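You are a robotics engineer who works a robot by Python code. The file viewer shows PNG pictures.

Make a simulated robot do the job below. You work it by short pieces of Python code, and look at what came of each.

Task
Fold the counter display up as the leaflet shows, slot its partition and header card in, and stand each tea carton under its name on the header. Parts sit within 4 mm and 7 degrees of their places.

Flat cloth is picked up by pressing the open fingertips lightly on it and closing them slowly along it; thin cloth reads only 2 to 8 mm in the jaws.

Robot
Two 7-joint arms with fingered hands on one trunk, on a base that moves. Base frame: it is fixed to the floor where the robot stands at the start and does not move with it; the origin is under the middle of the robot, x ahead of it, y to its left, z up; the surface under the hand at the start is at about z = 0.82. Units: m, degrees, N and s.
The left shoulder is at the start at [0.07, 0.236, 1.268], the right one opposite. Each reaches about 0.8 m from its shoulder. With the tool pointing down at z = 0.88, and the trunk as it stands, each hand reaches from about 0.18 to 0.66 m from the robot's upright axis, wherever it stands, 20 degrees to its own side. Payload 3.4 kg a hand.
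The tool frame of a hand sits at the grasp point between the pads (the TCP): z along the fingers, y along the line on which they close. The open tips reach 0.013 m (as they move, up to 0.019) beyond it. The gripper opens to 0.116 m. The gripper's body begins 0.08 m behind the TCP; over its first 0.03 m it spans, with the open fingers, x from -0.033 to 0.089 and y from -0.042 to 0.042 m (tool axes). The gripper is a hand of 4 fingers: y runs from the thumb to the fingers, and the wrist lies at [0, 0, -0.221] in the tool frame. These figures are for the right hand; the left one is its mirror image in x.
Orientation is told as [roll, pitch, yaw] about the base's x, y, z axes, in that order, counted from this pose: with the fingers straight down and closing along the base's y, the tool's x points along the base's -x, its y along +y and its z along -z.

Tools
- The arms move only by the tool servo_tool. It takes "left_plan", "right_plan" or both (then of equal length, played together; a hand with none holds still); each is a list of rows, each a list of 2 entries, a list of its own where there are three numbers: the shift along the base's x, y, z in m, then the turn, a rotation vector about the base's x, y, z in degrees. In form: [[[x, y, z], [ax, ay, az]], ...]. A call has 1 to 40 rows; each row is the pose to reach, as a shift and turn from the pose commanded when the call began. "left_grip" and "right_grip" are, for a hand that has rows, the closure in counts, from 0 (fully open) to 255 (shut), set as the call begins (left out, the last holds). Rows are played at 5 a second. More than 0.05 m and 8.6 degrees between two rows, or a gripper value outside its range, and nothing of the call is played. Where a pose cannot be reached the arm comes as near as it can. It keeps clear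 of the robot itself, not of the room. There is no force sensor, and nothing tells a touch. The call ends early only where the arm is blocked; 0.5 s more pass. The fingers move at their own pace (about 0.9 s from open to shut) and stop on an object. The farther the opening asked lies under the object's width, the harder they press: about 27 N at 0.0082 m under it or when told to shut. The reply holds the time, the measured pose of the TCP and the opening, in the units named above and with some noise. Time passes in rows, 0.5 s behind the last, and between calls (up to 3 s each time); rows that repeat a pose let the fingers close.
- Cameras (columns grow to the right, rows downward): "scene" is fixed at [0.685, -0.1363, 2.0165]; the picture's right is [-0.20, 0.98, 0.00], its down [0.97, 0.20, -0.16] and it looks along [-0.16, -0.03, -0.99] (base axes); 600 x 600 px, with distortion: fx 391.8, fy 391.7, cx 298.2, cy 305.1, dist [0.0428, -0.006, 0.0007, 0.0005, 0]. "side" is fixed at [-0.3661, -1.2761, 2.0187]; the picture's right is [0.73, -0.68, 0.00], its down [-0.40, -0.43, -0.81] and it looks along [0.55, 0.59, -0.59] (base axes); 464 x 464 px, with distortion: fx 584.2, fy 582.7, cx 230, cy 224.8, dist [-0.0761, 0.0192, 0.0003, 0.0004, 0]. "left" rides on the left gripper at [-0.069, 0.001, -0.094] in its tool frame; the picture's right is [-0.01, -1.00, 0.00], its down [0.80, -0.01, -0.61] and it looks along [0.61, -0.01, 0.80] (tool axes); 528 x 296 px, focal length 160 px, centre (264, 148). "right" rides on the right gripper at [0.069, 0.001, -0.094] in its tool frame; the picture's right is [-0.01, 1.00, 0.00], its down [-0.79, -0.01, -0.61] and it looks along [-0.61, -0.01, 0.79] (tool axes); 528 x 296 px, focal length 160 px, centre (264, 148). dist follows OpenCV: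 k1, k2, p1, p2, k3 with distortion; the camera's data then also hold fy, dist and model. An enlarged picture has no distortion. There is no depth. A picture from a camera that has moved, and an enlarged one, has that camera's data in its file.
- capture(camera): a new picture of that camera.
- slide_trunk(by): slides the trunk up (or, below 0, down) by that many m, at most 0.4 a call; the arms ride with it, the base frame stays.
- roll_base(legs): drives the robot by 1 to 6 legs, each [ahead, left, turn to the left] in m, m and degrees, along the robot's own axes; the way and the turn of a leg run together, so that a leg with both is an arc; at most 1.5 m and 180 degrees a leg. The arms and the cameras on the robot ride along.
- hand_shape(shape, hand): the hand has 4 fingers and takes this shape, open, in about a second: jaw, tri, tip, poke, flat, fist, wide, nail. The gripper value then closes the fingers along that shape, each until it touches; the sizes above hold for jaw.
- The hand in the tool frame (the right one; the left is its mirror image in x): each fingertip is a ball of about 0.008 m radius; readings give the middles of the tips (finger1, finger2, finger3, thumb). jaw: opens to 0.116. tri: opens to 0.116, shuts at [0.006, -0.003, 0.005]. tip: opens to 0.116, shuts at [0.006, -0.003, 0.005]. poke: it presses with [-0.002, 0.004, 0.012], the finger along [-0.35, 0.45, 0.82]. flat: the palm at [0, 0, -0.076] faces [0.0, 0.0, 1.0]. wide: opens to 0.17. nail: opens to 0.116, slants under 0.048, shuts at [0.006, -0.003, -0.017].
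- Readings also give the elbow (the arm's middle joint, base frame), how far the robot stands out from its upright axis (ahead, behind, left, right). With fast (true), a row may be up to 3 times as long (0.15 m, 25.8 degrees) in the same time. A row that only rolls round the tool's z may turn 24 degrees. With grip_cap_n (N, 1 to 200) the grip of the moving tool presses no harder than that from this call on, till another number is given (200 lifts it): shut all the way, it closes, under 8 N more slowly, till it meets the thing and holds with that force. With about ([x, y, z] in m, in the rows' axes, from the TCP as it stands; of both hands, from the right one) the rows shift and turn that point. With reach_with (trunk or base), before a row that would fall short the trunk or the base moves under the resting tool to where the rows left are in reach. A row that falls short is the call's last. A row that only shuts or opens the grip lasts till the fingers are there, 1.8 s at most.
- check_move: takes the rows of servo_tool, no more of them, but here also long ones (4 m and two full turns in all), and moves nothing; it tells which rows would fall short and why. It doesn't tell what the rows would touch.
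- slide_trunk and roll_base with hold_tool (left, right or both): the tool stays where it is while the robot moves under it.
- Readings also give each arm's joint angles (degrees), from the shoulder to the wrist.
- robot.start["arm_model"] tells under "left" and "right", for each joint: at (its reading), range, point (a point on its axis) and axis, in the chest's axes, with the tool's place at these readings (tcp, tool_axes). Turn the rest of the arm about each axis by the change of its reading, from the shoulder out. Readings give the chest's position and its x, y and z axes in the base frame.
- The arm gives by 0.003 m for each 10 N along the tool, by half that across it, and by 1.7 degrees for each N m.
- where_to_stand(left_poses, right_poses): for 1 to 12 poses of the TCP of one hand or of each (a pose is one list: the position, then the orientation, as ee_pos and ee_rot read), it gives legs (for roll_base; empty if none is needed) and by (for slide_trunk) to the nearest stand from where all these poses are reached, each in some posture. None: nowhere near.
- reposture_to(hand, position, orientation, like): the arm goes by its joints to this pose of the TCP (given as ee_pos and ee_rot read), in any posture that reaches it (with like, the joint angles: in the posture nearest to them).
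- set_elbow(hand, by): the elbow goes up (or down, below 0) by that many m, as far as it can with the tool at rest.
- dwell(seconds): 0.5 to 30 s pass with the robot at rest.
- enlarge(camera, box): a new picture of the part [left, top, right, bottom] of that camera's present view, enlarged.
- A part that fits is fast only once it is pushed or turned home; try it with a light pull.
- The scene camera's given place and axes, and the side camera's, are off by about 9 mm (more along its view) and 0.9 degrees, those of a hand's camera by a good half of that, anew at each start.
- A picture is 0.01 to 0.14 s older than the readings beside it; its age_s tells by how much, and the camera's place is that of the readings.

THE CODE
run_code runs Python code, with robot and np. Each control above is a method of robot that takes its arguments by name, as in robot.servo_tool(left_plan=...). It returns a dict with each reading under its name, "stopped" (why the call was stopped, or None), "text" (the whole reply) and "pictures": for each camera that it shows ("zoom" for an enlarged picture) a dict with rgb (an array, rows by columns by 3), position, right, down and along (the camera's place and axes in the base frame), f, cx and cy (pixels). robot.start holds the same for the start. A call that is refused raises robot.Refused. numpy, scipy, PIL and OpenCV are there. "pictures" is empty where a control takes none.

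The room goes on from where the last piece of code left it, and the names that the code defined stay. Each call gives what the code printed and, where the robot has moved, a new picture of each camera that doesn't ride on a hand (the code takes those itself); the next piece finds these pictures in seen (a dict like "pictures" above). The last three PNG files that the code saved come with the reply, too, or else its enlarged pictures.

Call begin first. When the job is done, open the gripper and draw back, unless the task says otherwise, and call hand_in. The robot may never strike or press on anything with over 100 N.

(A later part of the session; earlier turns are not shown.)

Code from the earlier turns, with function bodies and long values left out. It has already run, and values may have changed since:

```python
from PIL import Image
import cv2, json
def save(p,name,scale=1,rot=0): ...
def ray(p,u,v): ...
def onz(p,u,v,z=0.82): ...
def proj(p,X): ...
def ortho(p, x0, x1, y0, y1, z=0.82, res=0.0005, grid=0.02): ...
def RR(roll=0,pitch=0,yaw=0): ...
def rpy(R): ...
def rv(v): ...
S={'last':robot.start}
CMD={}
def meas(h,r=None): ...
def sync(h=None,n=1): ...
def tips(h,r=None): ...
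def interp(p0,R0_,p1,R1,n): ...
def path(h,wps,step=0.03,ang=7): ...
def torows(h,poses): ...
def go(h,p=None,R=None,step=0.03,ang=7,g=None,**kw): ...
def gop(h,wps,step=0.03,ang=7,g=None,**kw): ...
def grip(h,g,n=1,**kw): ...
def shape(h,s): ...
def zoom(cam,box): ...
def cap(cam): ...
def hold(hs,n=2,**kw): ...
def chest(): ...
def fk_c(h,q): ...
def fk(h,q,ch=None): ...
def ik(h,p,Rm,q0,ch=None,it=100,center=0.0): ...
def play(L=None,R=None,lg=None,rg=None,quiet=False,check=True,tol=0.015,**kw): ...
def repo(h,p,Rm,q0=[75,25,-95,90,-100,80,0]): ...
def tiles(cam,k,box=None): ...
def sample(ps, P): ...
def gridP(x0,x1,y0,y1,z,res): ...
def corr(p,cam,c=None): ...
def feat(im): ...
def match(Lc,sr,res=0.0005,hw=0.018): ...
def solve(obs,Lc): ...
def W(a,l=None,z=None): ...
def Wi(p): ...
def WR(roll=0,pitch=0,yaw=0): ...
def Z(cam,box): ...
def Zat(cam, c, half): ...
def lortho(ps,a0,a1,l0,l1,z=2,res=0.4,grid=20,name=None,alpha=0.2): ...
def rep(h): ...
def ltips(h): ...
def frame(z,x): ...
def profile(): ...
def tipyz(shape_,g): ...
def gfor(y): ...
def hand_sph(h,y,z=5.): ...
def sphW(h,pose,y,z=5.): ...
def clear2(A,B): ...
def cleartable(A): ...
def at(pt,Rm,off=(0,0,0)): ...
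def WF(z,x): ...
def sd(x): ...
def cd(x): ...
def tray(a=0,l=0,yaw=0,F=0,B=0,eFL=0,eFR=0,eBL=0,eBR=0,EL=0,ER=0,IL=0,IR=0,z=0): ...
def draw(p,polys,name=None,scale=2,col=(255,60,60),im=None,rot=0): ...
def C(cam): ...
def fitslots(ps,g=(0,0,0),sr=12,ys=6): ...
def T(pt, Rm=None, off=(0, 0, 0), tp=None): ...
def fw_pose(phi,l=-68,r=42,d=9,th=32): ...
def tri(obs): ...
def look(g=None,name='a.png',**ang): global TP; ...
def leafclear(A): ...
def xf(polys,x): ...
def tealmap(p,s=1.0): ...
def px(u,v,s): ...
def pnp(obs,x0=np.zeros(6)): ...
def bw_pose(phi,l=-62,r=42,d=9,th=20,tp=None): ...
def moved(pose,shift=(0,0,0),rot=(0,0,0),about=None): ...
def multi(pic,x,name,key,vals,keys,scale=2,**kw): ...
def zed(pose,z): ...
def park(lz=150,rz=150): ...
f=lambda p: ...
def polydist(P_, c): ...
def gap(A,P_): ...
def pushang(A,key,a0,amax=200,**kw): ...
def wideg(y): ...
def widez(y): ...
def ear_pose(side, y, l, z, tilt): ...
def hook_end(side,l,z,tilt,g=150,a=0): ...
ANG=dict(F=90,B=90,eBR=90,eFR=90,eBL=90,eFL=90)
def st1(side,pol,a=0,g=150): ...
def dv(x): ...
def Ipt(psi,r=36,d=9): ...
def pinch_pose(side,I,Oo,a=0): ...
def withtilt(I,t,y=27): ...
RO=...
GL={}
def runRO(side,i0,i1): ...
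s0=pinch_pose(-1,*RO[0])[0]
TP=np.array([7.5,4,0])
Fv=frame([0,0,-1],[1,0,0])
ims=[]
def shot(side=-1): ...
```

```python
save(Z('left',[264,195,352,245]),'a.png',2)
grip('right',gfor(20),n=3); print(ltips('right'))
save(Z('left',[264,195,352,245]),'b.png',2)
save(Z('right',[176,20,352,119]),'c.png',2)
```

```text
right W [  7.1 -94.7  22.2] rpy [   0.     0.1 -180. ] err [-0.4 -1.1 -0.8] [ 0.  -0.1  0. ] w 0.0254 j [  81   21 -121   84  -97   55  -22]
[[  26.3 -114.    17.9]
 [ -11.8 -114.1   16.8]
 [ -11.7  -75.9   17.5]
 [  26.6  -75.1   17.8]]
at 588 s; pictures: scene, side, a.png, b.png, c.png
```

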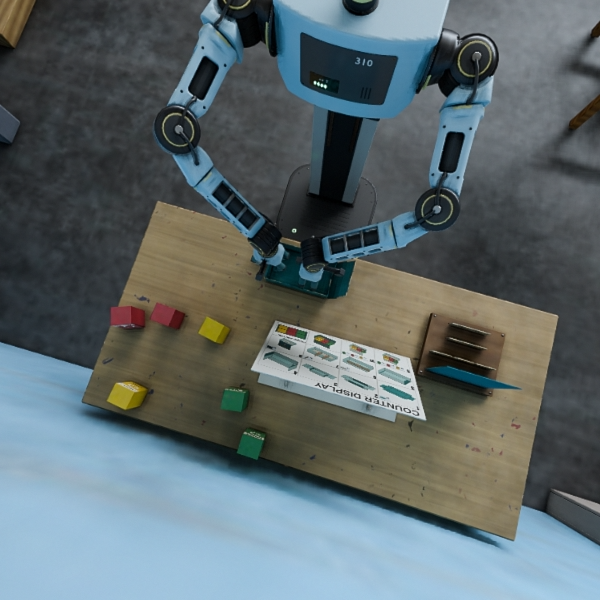

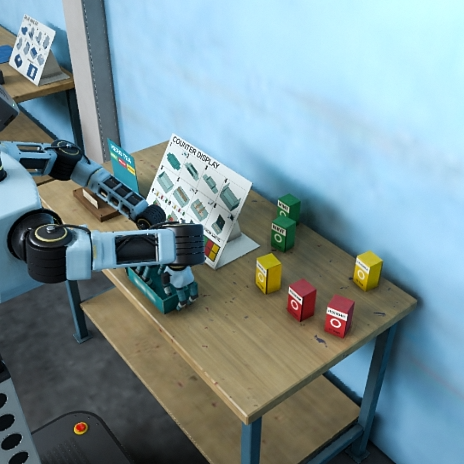

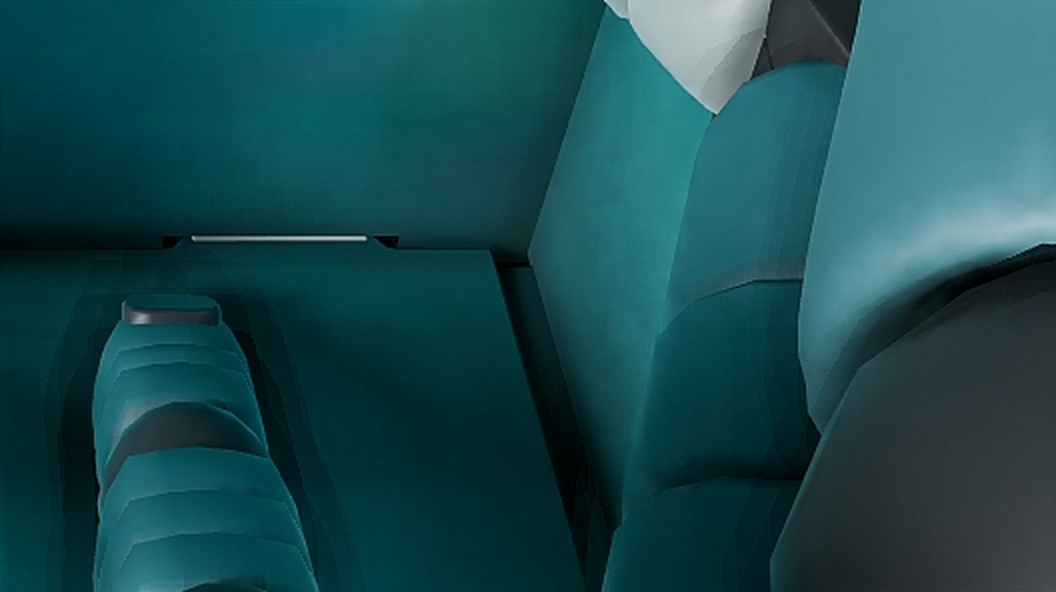

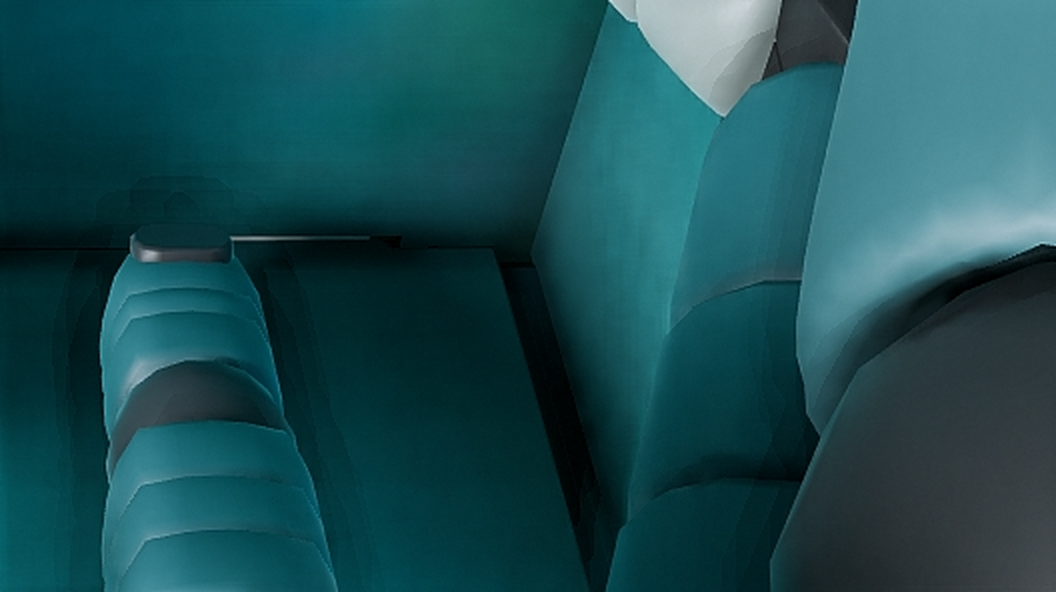

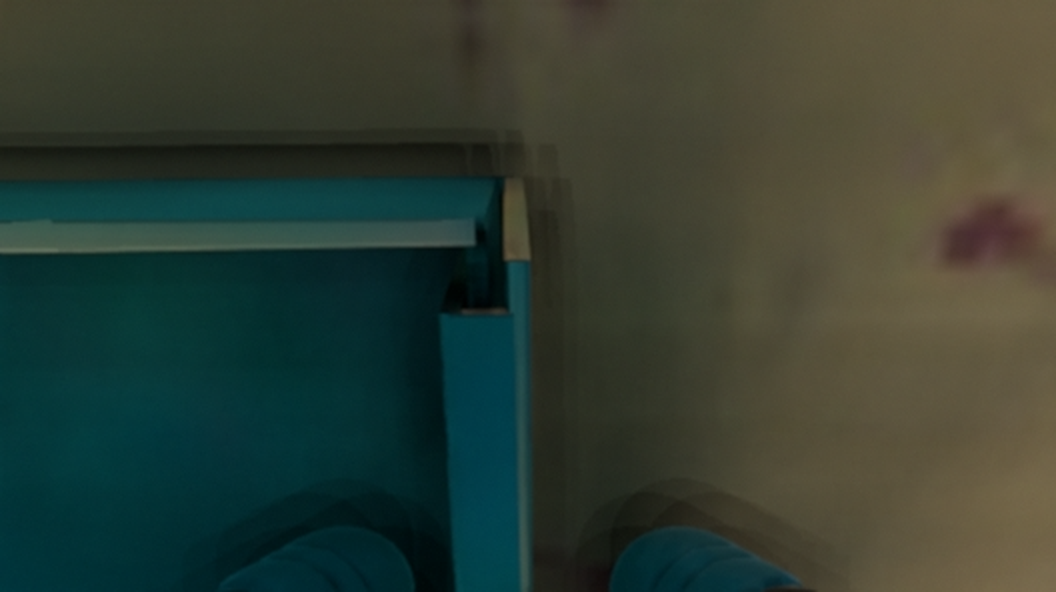

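```python
gop('right',[zed(CMD['right'],90)],step=0.012)
gop('right',[(W(10,-250,150),WR(0,0,90))])
gop('left',[zed(CMD['left'],150)],step=0.015)
go('left',W(10,250,190),WR(0,0,0)); hold(['left','right'],1,quiet=True)
# edge-based pose fit on the light cut edges of the long walls and the outline
def brightmap(p,s):
    im=p['rgb'].astype(np.float32); t=im[...,0]/(im[...,1]+im[...,2]+30)*2; return cv2.GaussianBlur(t,(0,0),s)
p=Zat('scene',[TP[0],TP[1],30],150); draw(p,tray(*TP,EL=62,IL=6,ER=90,IR=180,**ANG),'a.png',scale=1.8,rot=2)
lortho(p,-80,100,-130,170,z=52,res=0.25,grid=10,name='b.png',alpha=0.12);
```

```text
right W [  8.6 -94.7  89.7] rpy [   0.     0.1 -179.9] err [ 1.1 -1.1 -0.3] [ 0.  -0.1  0.1] w 0.0254 j [  89   26 -118   94  -94   61  -20]
right W [   9.8 -249.3  151.5] rpy [-0.1  0.  89.9] err [-0.2  0.7  1.5] [-0.  -0.1 -0.1] w 0.0253 j [  96   56 -116  106  -92   69   50]
left W [ 10.2  38.4 149.8] rpy [-0.  -0.2 90.1] err [ 0.2  0.4 -0.2] [0.2 0.  0.1] w 0.0319 j [ 81  22 -97  92 -99  80  71]
left W [  9.9 249.6 189.5] rpy [-0.1  0.   0. ] err [-0.1 -0.4 -0.5] [-0.1 -0.  -0. ] w 0.0319 j [ 87  59 -98 108 -95  80 -42]
at 601 s; pictures: scene, side, a.png, b.png
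```

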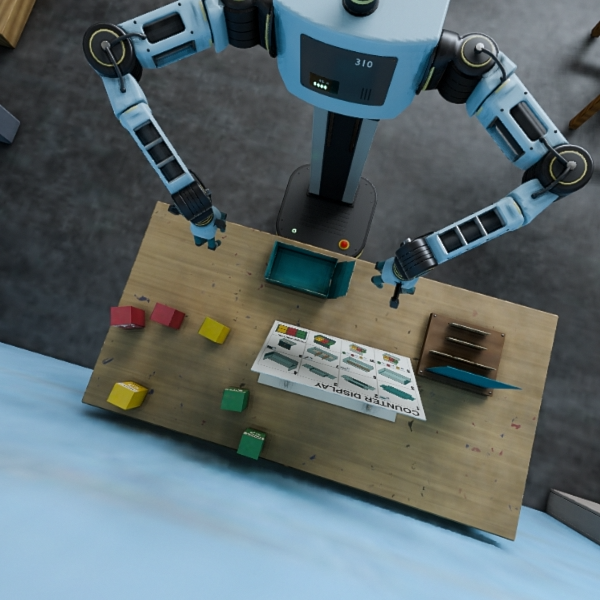

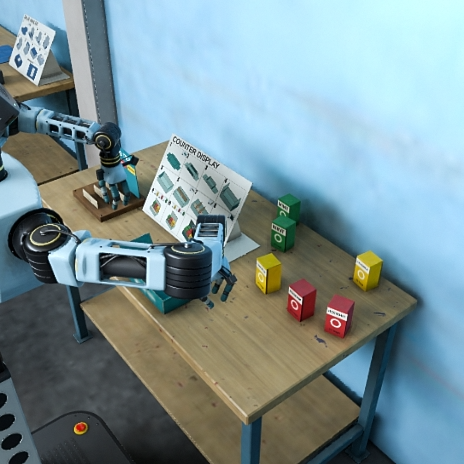

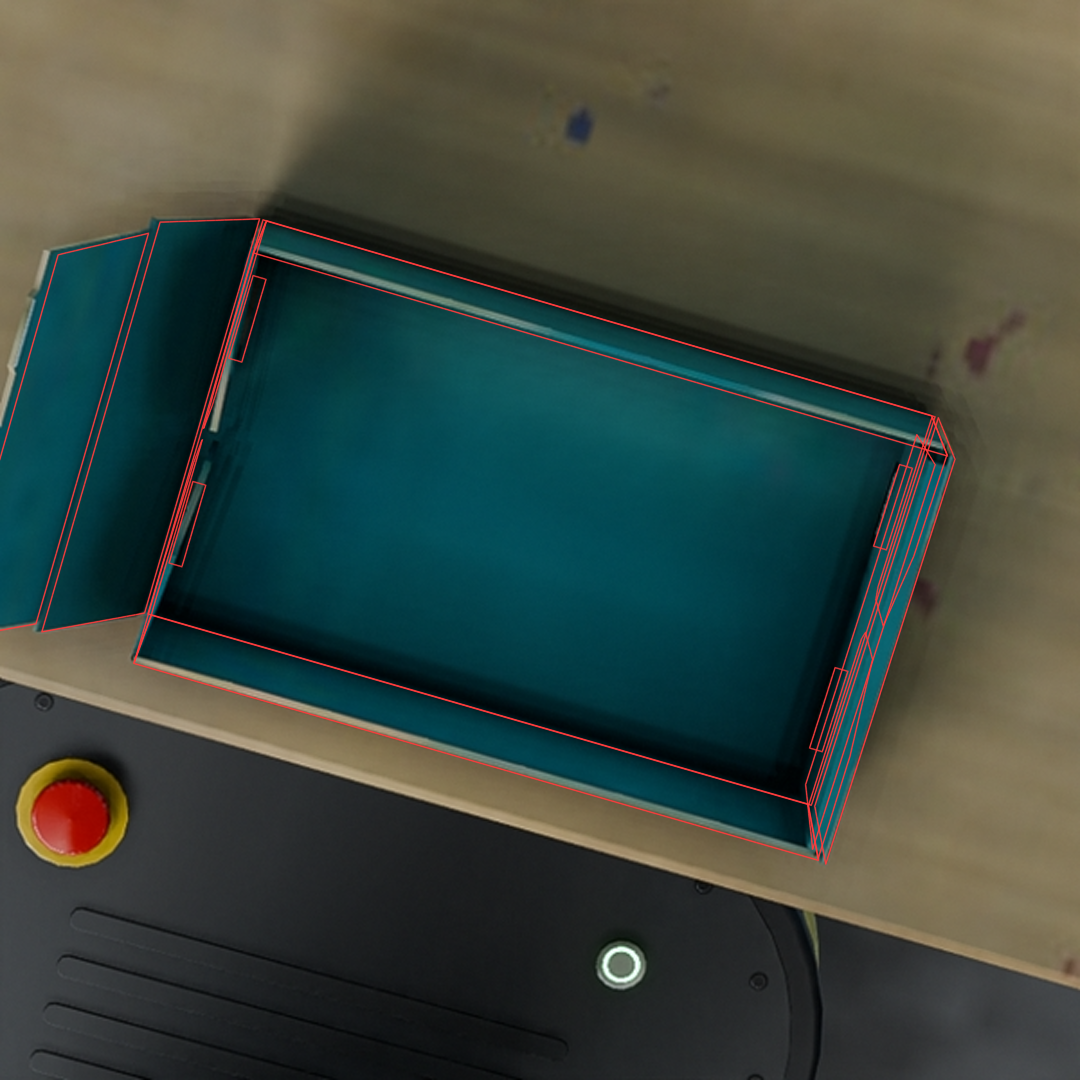

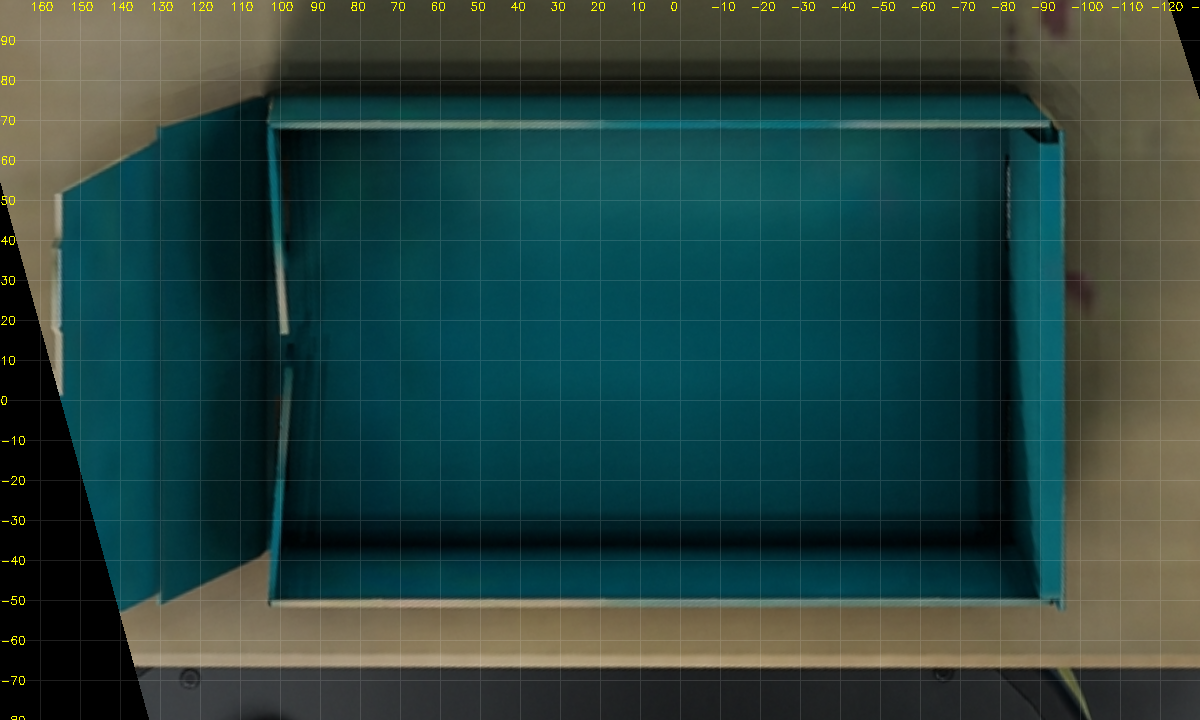

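```python
TP=np.array([8,5,0.])
hp=T([0,-42,0],RR(0,0,90))
gop('right',[zed(hp,120)],g=gfor(24)); gop('right',[zed(hp,25)],step=0.015); gop('right',[zed(hp,9)],step=0.003); hold('right',1)
s0=pinch_pose(1,*RO[0])[0]
gop('left',[moved(s0,(0,30,60))],g=gfor(27)); GL['left']=27
gop('left',[moved(s0,(0,12,0)),s0],step=0.012); hold('left',1,quiet=True)
runRO(1,1,15)
A2=dict(ER=90,IR=180,**ANG)
draw(C('left'),tray(*TP,EL=90,IL=122,**A2),'a.png'); draw(C('right'),tray(*TP,EL=90,IL=122,**A2),'b.png');
```

```text
right W [  9.1 -37.5 119.8] rpy [-0.1  0.1 89.9] err [ 1.1 -0.5 -0.2] [-0.1 -0.1 -0.1] w 0.0305 j [  86   19 -110   90  -94   69   73]
right W [  8.1 -35.3  26. ] rpy [ 0.1  0.2 90.1] err [0.1 1.7 1. ] [-0.2  0.1  0.1] w 0.0305 j [  79   12 -119   78  -95   58   71]
right W [  8.6 -36.5  14.9] rpy [-0.1  0.3 89.9] err [0.6 0.5 5.9] [-0.3 -0.1 -0.1] w 0.0324 j [  78   11 -119   76  -96   57   70]
right W [  8.8 -36.5  14.9] rpy [-0.1  0.  89.9] err [0.8 0.5 5.9] [-0.  -0.1 -0.1] w 0.0334 j [  78   11 -119   76  -96   57   70]
left W [  6.8 217.  115.7] rpy [-39.9  -0.2  -0.2] err [-1.2  0.2 -0.7] [ 0.1 -0.2 -0.2] w 0.0381 j [ 65  64 -92  92 -58  53 -84]
left W [  6.8 187.6  56. ] rpy [-39.9  -0.2  -0.2] err [-1.2  0.8 -0.4] [ 0.1 -0.2 -0.2] w 0.0381 j [ 59  56 -93  85 -59  47 -87]
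left W [ 7.6 91.8 47.1] rpy [-7.5  0.1  0. ] err [-0.4  1.3  0.9] [ 0.2  0.1 -0. ] w 0.0288 j [  80   29 -114   89  -96   54  -27]
[[ 27.  110.5  39.8]
 [-11.5 111.2  42.6]
 [-12.   74.7  46.3]
 [ 26.1  71.9  46.7]]
at 629 s; pictures: scene, side, a.png, b.png
```

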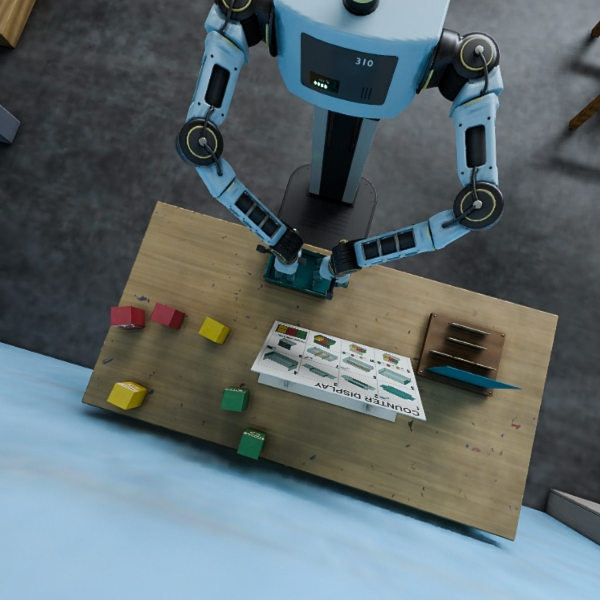

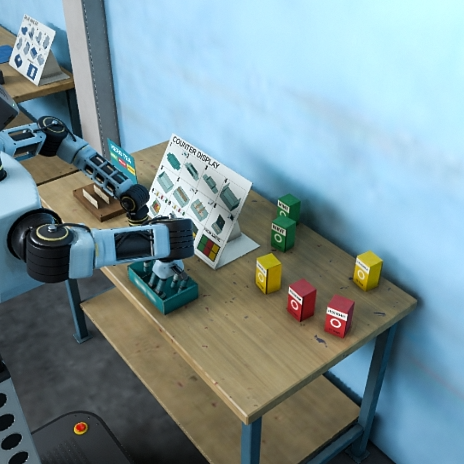

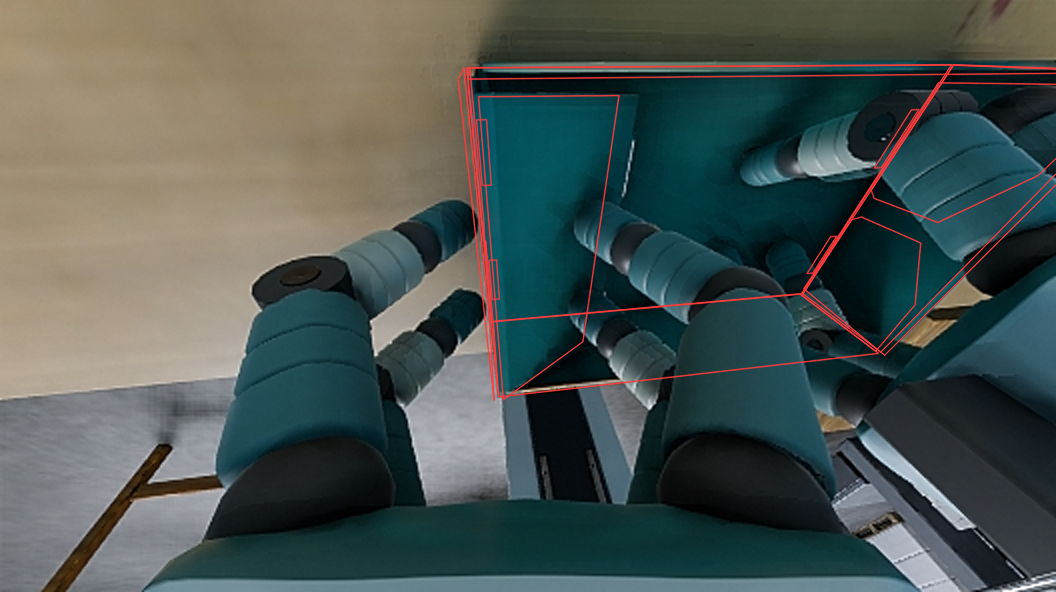

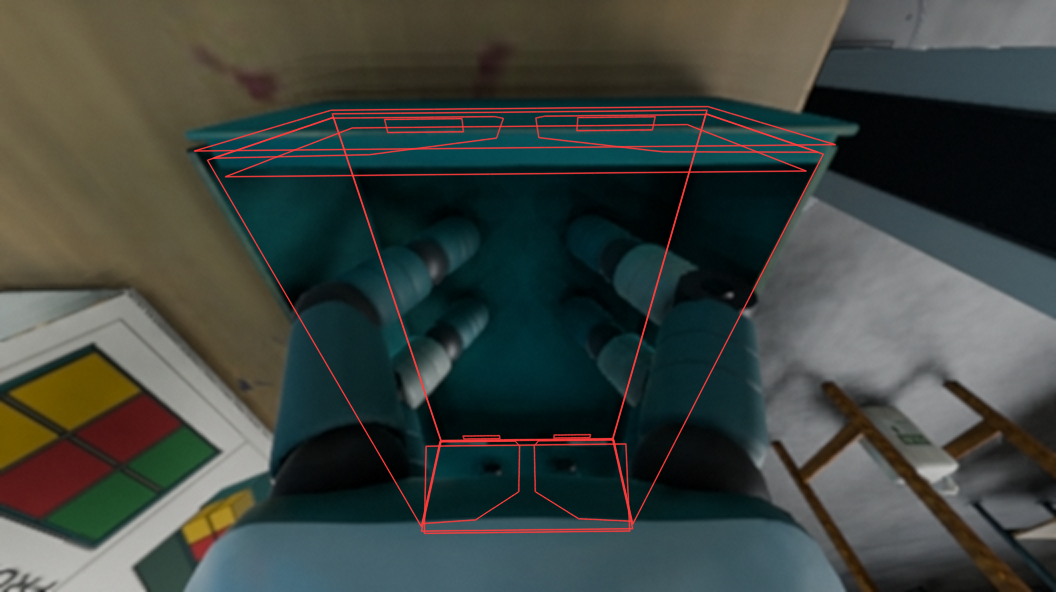

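```python
TP=np.array([8.3,3,0.])
Fv=frame([0,0,-1],[-1,0,0])
gop('left',[T([0,88.5,33],Fv,(0,0,5))],step=0.003,ang=2); hold('left',1,quiet=True); print(ltips('left'))
gop('left',[T([0,91,29],Fv,(0,0,5))],g=gfor(26.5),step=0.003); 
gop('left',[T([0,93,18],Fv,(0,0,5))],step=0.003); hold('left',1); print(ltips('left'))
ims=[]; shot(1)
gop('left',[T([0,95,18],Fv,(0,0,5))],g=gfor(19)); hold('left',2,quiet=True); print(ltips('left')); shot(1)
gop('left',[T([0,97,18],Fv,(0,0,5))],g=gfor(15)); hold('left',2,quiet=True); print(ltips('left')); shot(1)
gop('left',[T([0,97.6,18],Fv,(0,0,5))],g=gfor(10.5)); hold('left',2); print(ltips('left')); shot(1)
Image.fromarray(np.vstack([np.hstack(ims[:2]),np.hstack(ims[2:4])])).save('a.png')
grip('left',gfor(21),n=3); print(ltips('left'))
save(C('left'),'b.png',2); save(Z('right',[220,195,308,245]),'c.png',2)
```

```text
left W [ 6.2 90.1 37.3] rpy [-0.3  0.1 -0.1] err [-2.1 -1.4 -0.7] [-0.3  0.1 -0.1] w 0.0324 j [  80   23 -116   86  -98   59  -23]
[[ 25.3 113.4  32.5]
 [-12.1 113.2  32.5]
 [-11.7  66.7  32.5]
 [ 24.8  65.9  31.9]]
left W [ 9.  94.  33.5] rpy [-0.3  0.1 -0.1] err [ 0.7  0.  -0.5] [-0.3  0.1 -0.1] w 0.038 j [  79   23 -117   85  -98   59  -24]
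left W [ 8.5 94.5 24. ] rpy [-0.3  0.  -0.1] err [ 0.2 -1.5  1. ] [-0.3  0.  -0.1] w 0.0373 j [  78   22 -117   84  -99   58  -24]
left W [ 8.4 94.3 24.1] rpy [-0.3  0.  -0.1] err [ 0.1 -1.7  1.1] [-0.3  0.  -0.1] w 0.0361 j [  78   22 -117   84  -99   58  -24]
[[ 27.3 119.7  18.4]
 [-11.3 120.1  19.1]
 [-10.4  67.7  19.3]
 [ 26.9  68.7  19.5]]
left W [ 7.2 97.6 23.3] rpy [-0.3  0.  -0.1] err [-1.1 -0.4  0.3] [-0.3  0.  -0.1] w 0.0292 j [  78   23 -117   84  -99   58  -24]
[[ 26.4 110.8  20.7]
 [-11.4 111.   20.9]
 [-11.6  80.2  20.3]
 [ 26.   80.   19.8]]
left W [  7.8 101.8  21.5] rpy [-0.2  0.1  0. ] err [-0.5  1.8 -1.5] [-0.2  0.1  0. ] w 0.0155 j [  78   23 -117   84  -99   58  -24]
[[ 28.2 116.8  18.6]
 [ -9.6 116.   18.4]
 [ -9.4  83.8  18.4]
 [ 28.4  84.3  17.5]]
left W [  7.9 100.4  21.5] rpy [-0.3  0.1 -0.1] err [-0.4 -0.2 -1.5] [-0.3  0.1 -0.1] w 0.0099 j [  78   23 -117   84  -99   57  -24]
left W [  7.8 100.4  21.7] rpy [-0.2  0.1  0. ] err [-0.5 -0.2 -1.3] [-0.2  0.1  0. ] w 0.0099 j [  78   23 -117   84  -99   57  -24]
[[ 26.2 108.4  19.3]
 [-11.4 107.9  18.5]
 [-10.9  91.5  18.8]
 [ 27.1  91.5  19.6]]
left W [  7.8 101.2  24.2] rpy [-0.3  0.  -0.1] err [-0.5  0.6  1.2] [-0.3  0.  -0.1] w 0.0255 j [  78   23 -117   84  -99   58  -24]
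[[ 25.9 122.3  18.8]
 [-11.3 121.6  20.4]
 [-11.8  80.1  20.1]
 [ 27.3  80.3  19.3]]
at 645 s; pictures: scene, side, a.png, b.png, c.png
```

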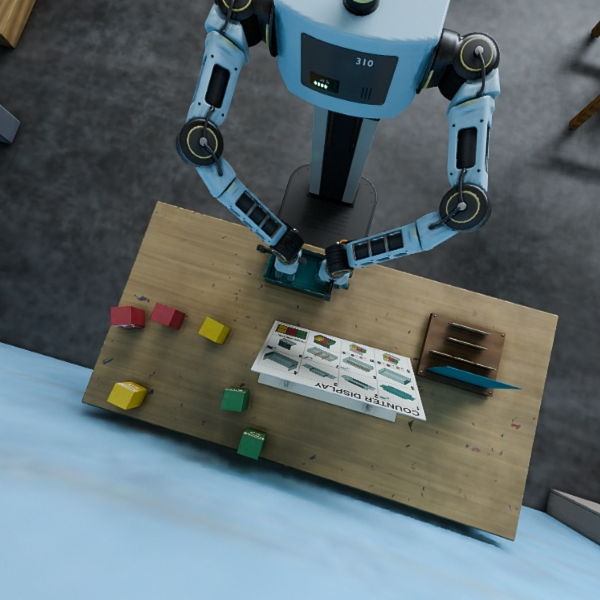

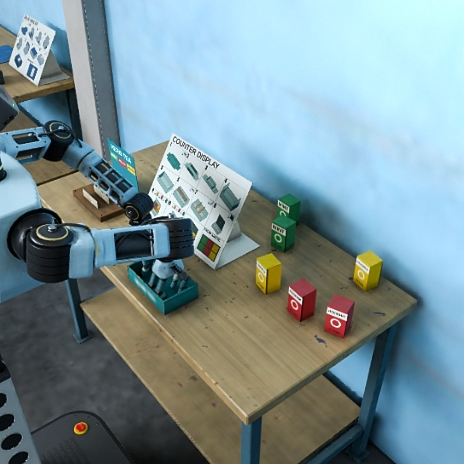

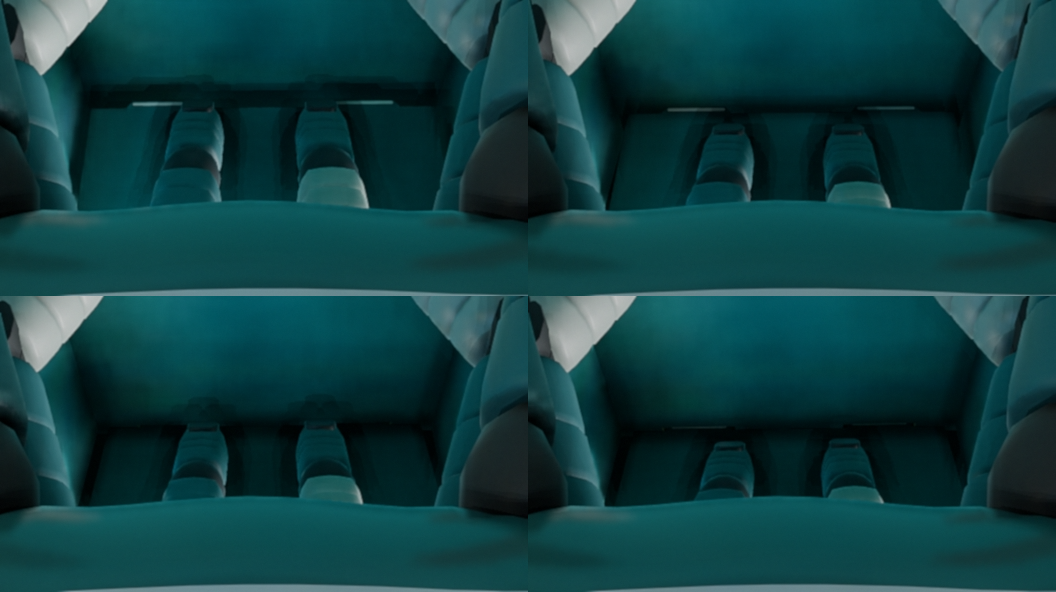

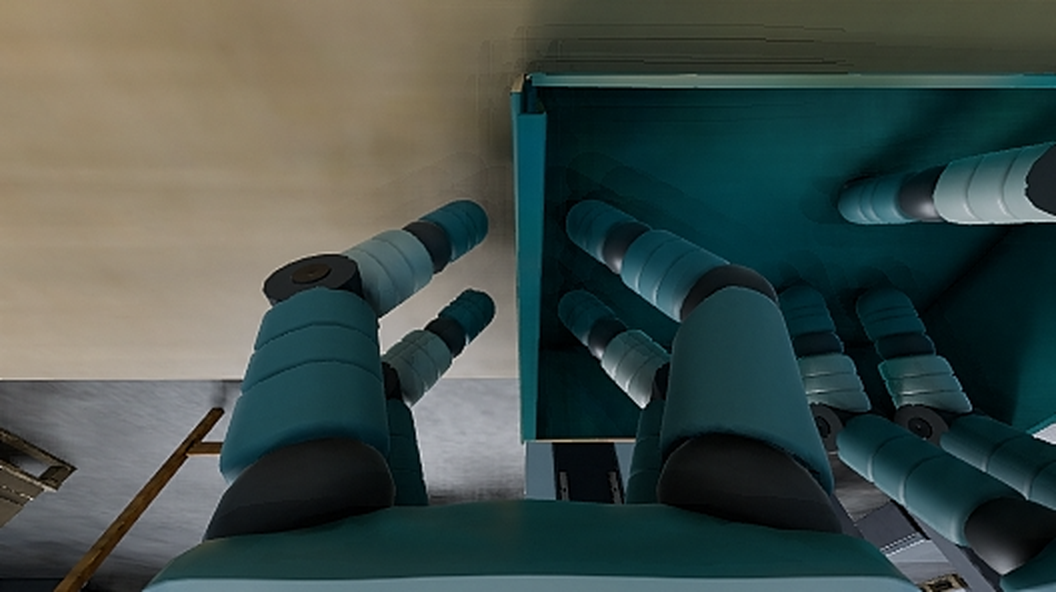

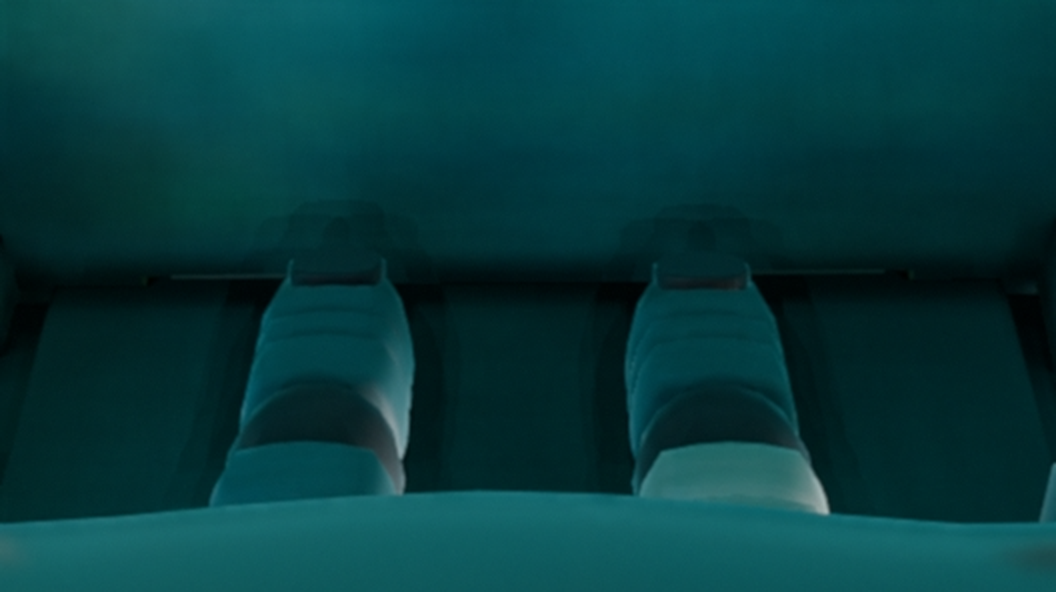

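```python
gop('left',[zed(CMD['left'],120)],step=0.012)
gop('left',[(W(0,200,230),WR(0,0,90))])
gop('right',[zed(CMD['right'],120)],step=0.015); go('right',W(10,-290,170),WR(0,0,90))
# left hand: camera on the near side, looking at the leaflet
Rl=WR(0,-25,180)
go('left',W(60,170,230),WR(0,0,170)); go('left',W(90,130,200),Rl); hold('left',2)
p=C('left'); save(p,'a.png',2,180)
ps=Zat('scene',[TP[0],TP[1],30],150); lortho(ps,-80,100,-130,130,z=52,res=0.25,grid=10,name='b.png',alpha=0.12);
```

```text
left W [  6.9 102.2 120.9] rpy [-0.3  0.  -0.1] err [-1.4  1.6  0.9] [-0.3  0.  -0.1] w 0.0255 j [  90   29 -114   97  -93   66  -22]
left W [ -0.  200.1 229.6] rpy [ 0.2  0.  90.1] err [-0.   0.1 -0.4] [-0.   0.2  0.1] w 0.0254 j [ 102   51 -110  110  -86   78   57]
right W [  8.  -36.4 120.2] rpy [ 0.  0. 90.] err [-0.   0.6  0.2] [0. 0. 0.] w 0.0325 j [  89   18 -114   90  -91   66   73]
right W [   7.6 -288.7  170.9] rpy [ 0.  0. 90.] err [-2.4  1.3  0.9] [0. 0. 0.] w 0.0325 j [  99   63 -116  107  -92   71   44]
left W [ 59.7 169.9 230.1] rpy [  0.   -0.3 169.8] err [-0.3 -0.1  0.1] [ 0.1  0.3 -0.2] w 0.0253 j [ 101   39 -110   93  -82   77  131]
left W [ 89.4 128.7 199.6] rpy [   0.   -25.4 -180. ] err [-0.6 -1.3 -0.4] [0.  0.4 0. ] w 0.0253 j [  87    5 -108   31  -66  101  115]
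left W [ 89.2 129.5 199.4] rpy [ -0.1 -25.2 179.9] err [-0.8 -0.5 -0.6] [ 0.1  0.2 -0.1] w 0.0253 j [  87    5 -108   32  -66  101  115]
at 662 s; pictures: scene, side, a.png, b.png
```

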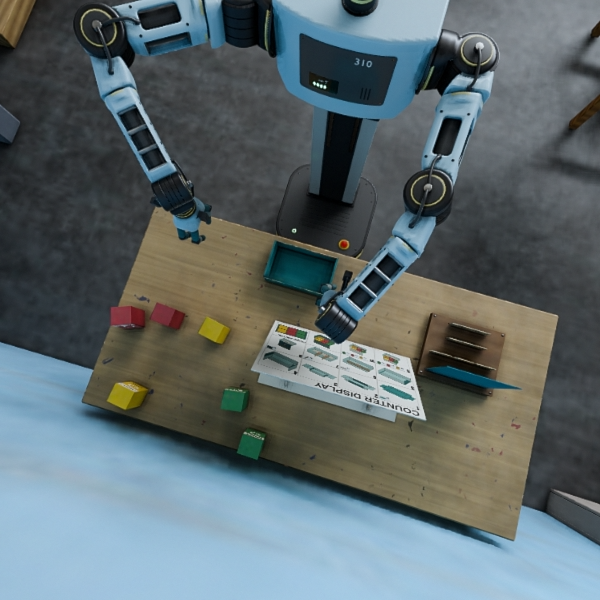

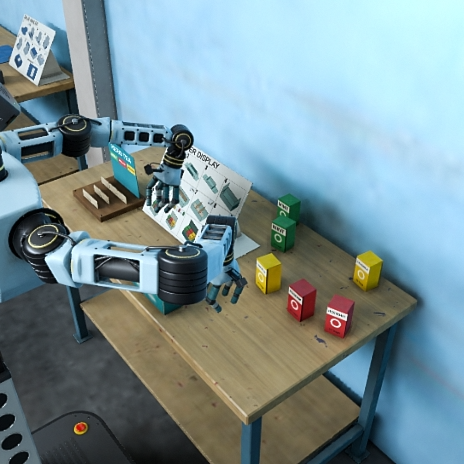

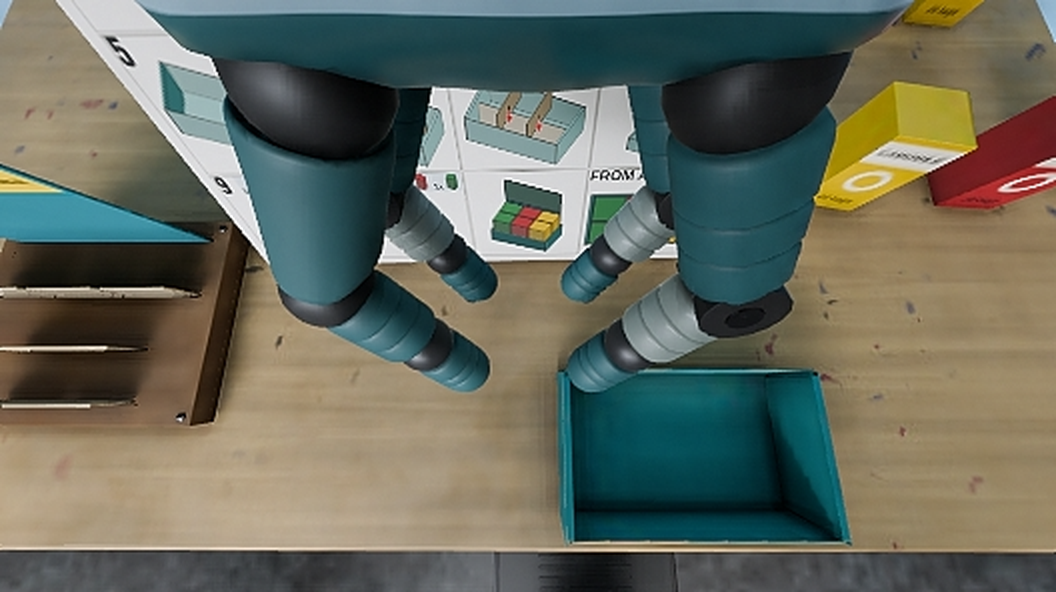

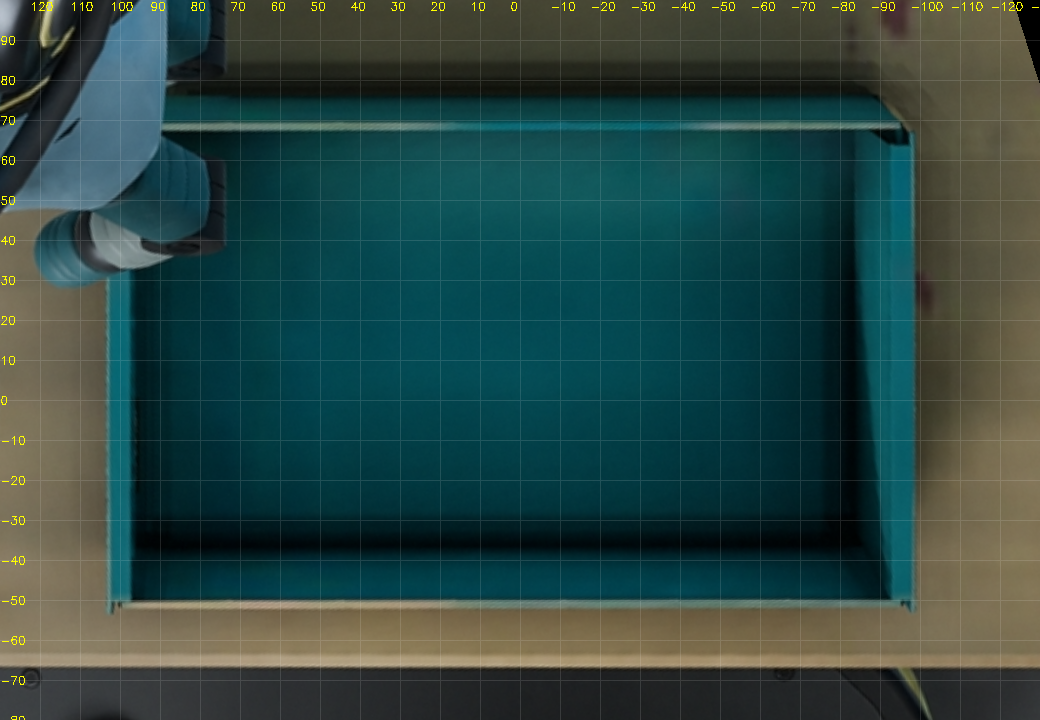

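```python
go('left',W(80,110,150),WR(0,15,170),g=0); hold('left',2)
ts=[corr(t,'left') for t in tiles('left',4,(132,0,396,222))]
def leafview(ps,l0,l1,s0,s1,res=0.2):
    u=np.array([0.57,0,1])/np.hypot(1,0.57)
    Sg,Lg=np.meshgrid(np.arange(s1,s0,-res),np.arange(l1,l0,-res),indexing='ij')
    P_=np.array([179,0,0])+Sg[...,None]*u+Lg[...,None]*np.array([0,1,0])
    return sample(ps,W(P_))[0]
Image.fromarray(leafview(ts,-30,240,0,200,0.2)).save('a.png')
go('left',W(80,30,120),WR(0,15,160)); hold('left',2)
ts=[corr(t,'left') for t in tiles('left',4,(132,0,396,222))]
Image.fromarray(leafview(ts,-30,110,0,190,0.15)).save('b.png')
```

```text
left W [ 78.9 110.8 149.5] rpy [ -0.1  14.9 170. ] err [-1.1  0.8 -0.5] [0.1 0.1 0. ] w 0.116 j [  95   31 -117   96 -103   57  151]
left W [ 79.3 109.7 151.7] rpy [  0.   14.9 170. ] err [-0.7 -0.3  1.7] [0.  0.1 0. ] w 0.116 j [  95   31 -117   96 -103   57  151]
left W [ 80.4  29.1 121.8] rpy [ -0.3  15.1 159.8] err [ 0.4 -0.9  1.8] [ 0.2 -0.2 -0.1] w 0.116 j [  88   17 -115   85 -103   55  144]
left W [ 80.6  28.9 120.4] rpy [ -0.2  15.2 159.8] err [ 0.6 -1.1  0.4] [ 0.1 -0.3 -0.1] w 0.116 j [  88   17 -115   85 -103   55  144]
at 667 s; pictures: scene, side, a.png, b.png
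```

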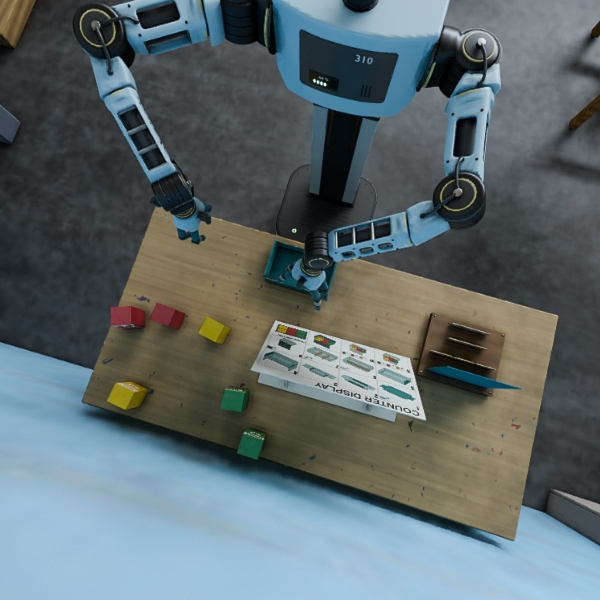

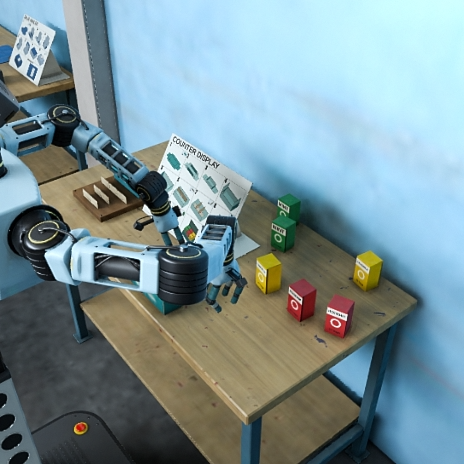

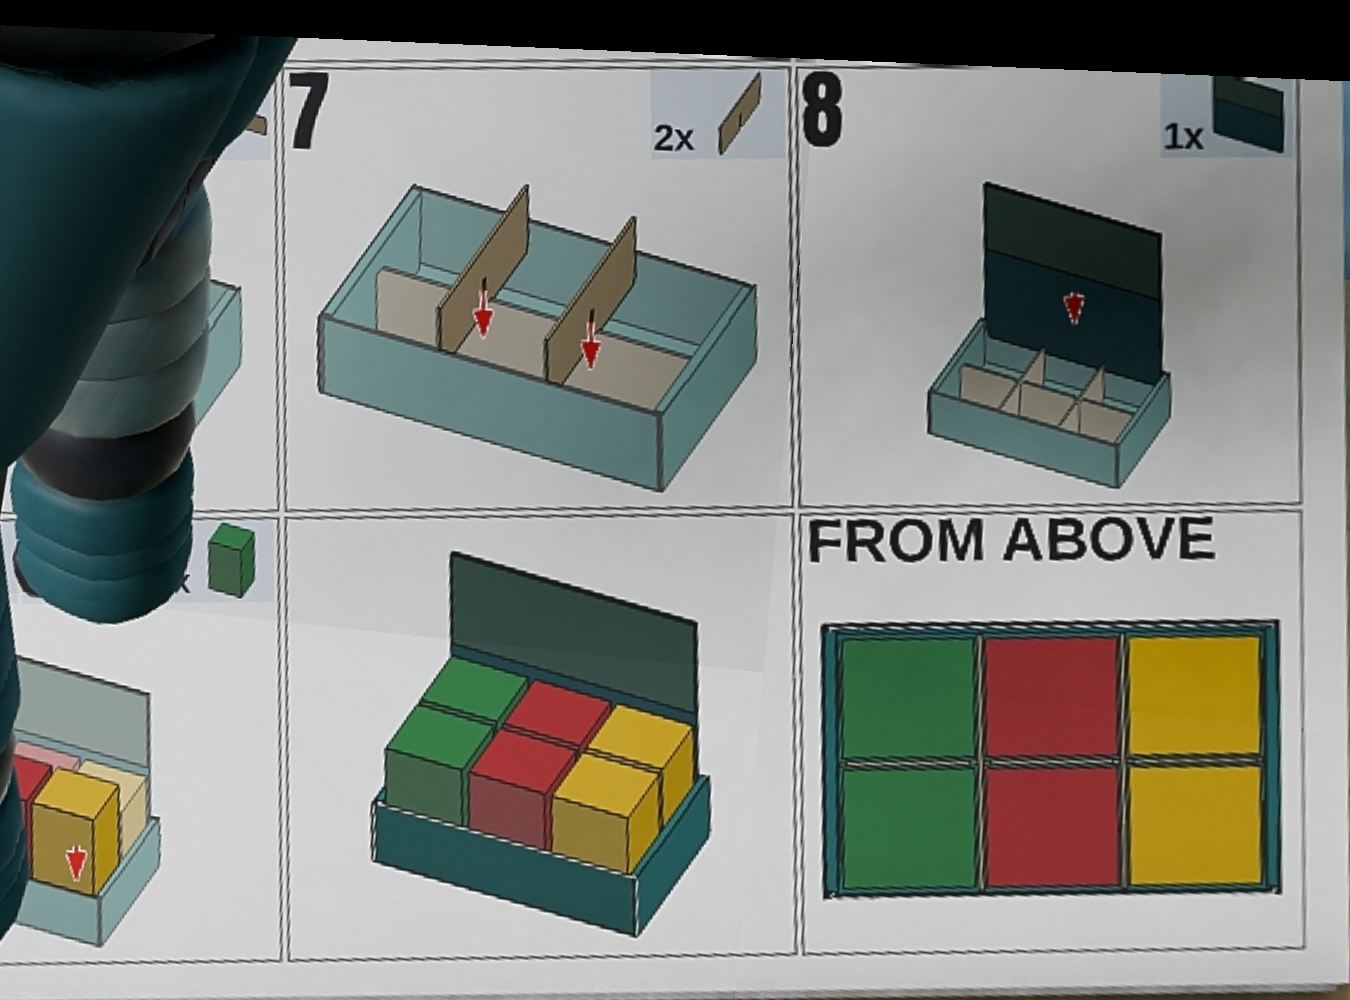

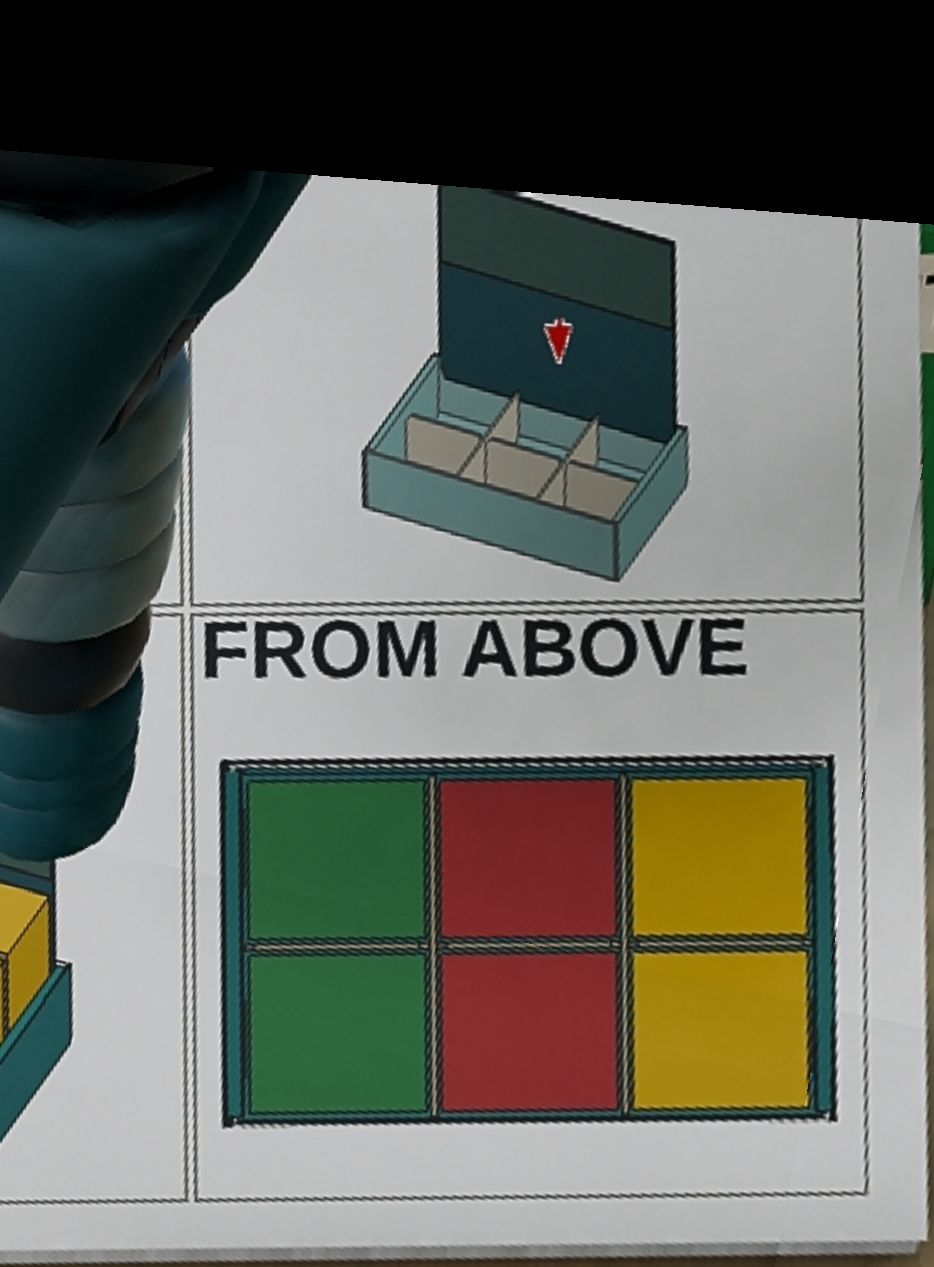

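```python
go('left',W(0,200,230),WR(0,0,120))
go('right',W(-60,-300,230),WR(0,0,90))
r=robot.roll_base(legs=[[0.085,0.13,0]]); S['last']=r; S['last']=robot.dwell(seconds=0.5); sync()
print(r['stopped'],S['last']['robot x, y, heading'],S['last']['chest position'],S['last']['trunk travel left (down, up)']); rep('left'); rep('right')
go('left',W(-20,520,150),WR(0,10,170)); hold('left',2)
V1=[corr(t,'left') for t in tiles('left',3,(88,0,440,197))]; p=C('left'); save(p,'a.png',2,180)
ps=Zat('scene',[120,530,60],140); lortho(ps,10,240,400,660,z=50,res=0.25,grid=10,name='b.png',alpha=0.12);
```

```text
left W [  1.  200.7 230.8] rpy [  0.2   0.3 120. ] err [1.  0.7 0.8] [-0.4  0.  -0. ] w 0.116 j [ 107   51 -115  111  -84   75   86]
right W [ -59.3 -301.3  228.3] rpy [-0.1  0.  90. ] err [ 0.7 -1.3 -1.7] [-0.  -0.1  0. ] w 0.0325 j [ 108   78 -115  126  -92   82   47]
None [0.0393, -0.0346, -5.1] [0.0407, -0.0352, 1.305] [-0.811, 0.129]
left W [ 86.3 328.7 231. ] rpy [  0.2   0.2 119.9] err [0. 0. 0.] [0. 0. 0.] w 0.116 j [ 107   50 -115  110  -84   75   86]
right W [  24.7 -171.2  229.5] rpy [ 0.1  0.1 89.9] err [0. 0. 0.] [0. 0. 0.] w 0.0325 j [ 108   78 -115  125  -92   82   47]
left W [-20.8 521.3 150.2] rpy [ -0.1   9.9 170. ] err [-0.8  1.3  0.2] [0.1 0.1 0. ] w 0.116 j [ 100  103 -122  128 -110   64  109]
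left W [-20.7 521.  150.4] rpy [ -0.1   9.9 170. ] err [-0.7  1.   0.4] [0.1 0.1 0. ] w 0.116 j [ 100  103 -122  128 -110   64  109]
at 676 s; pictures: scene, side, a.png, b.png
```

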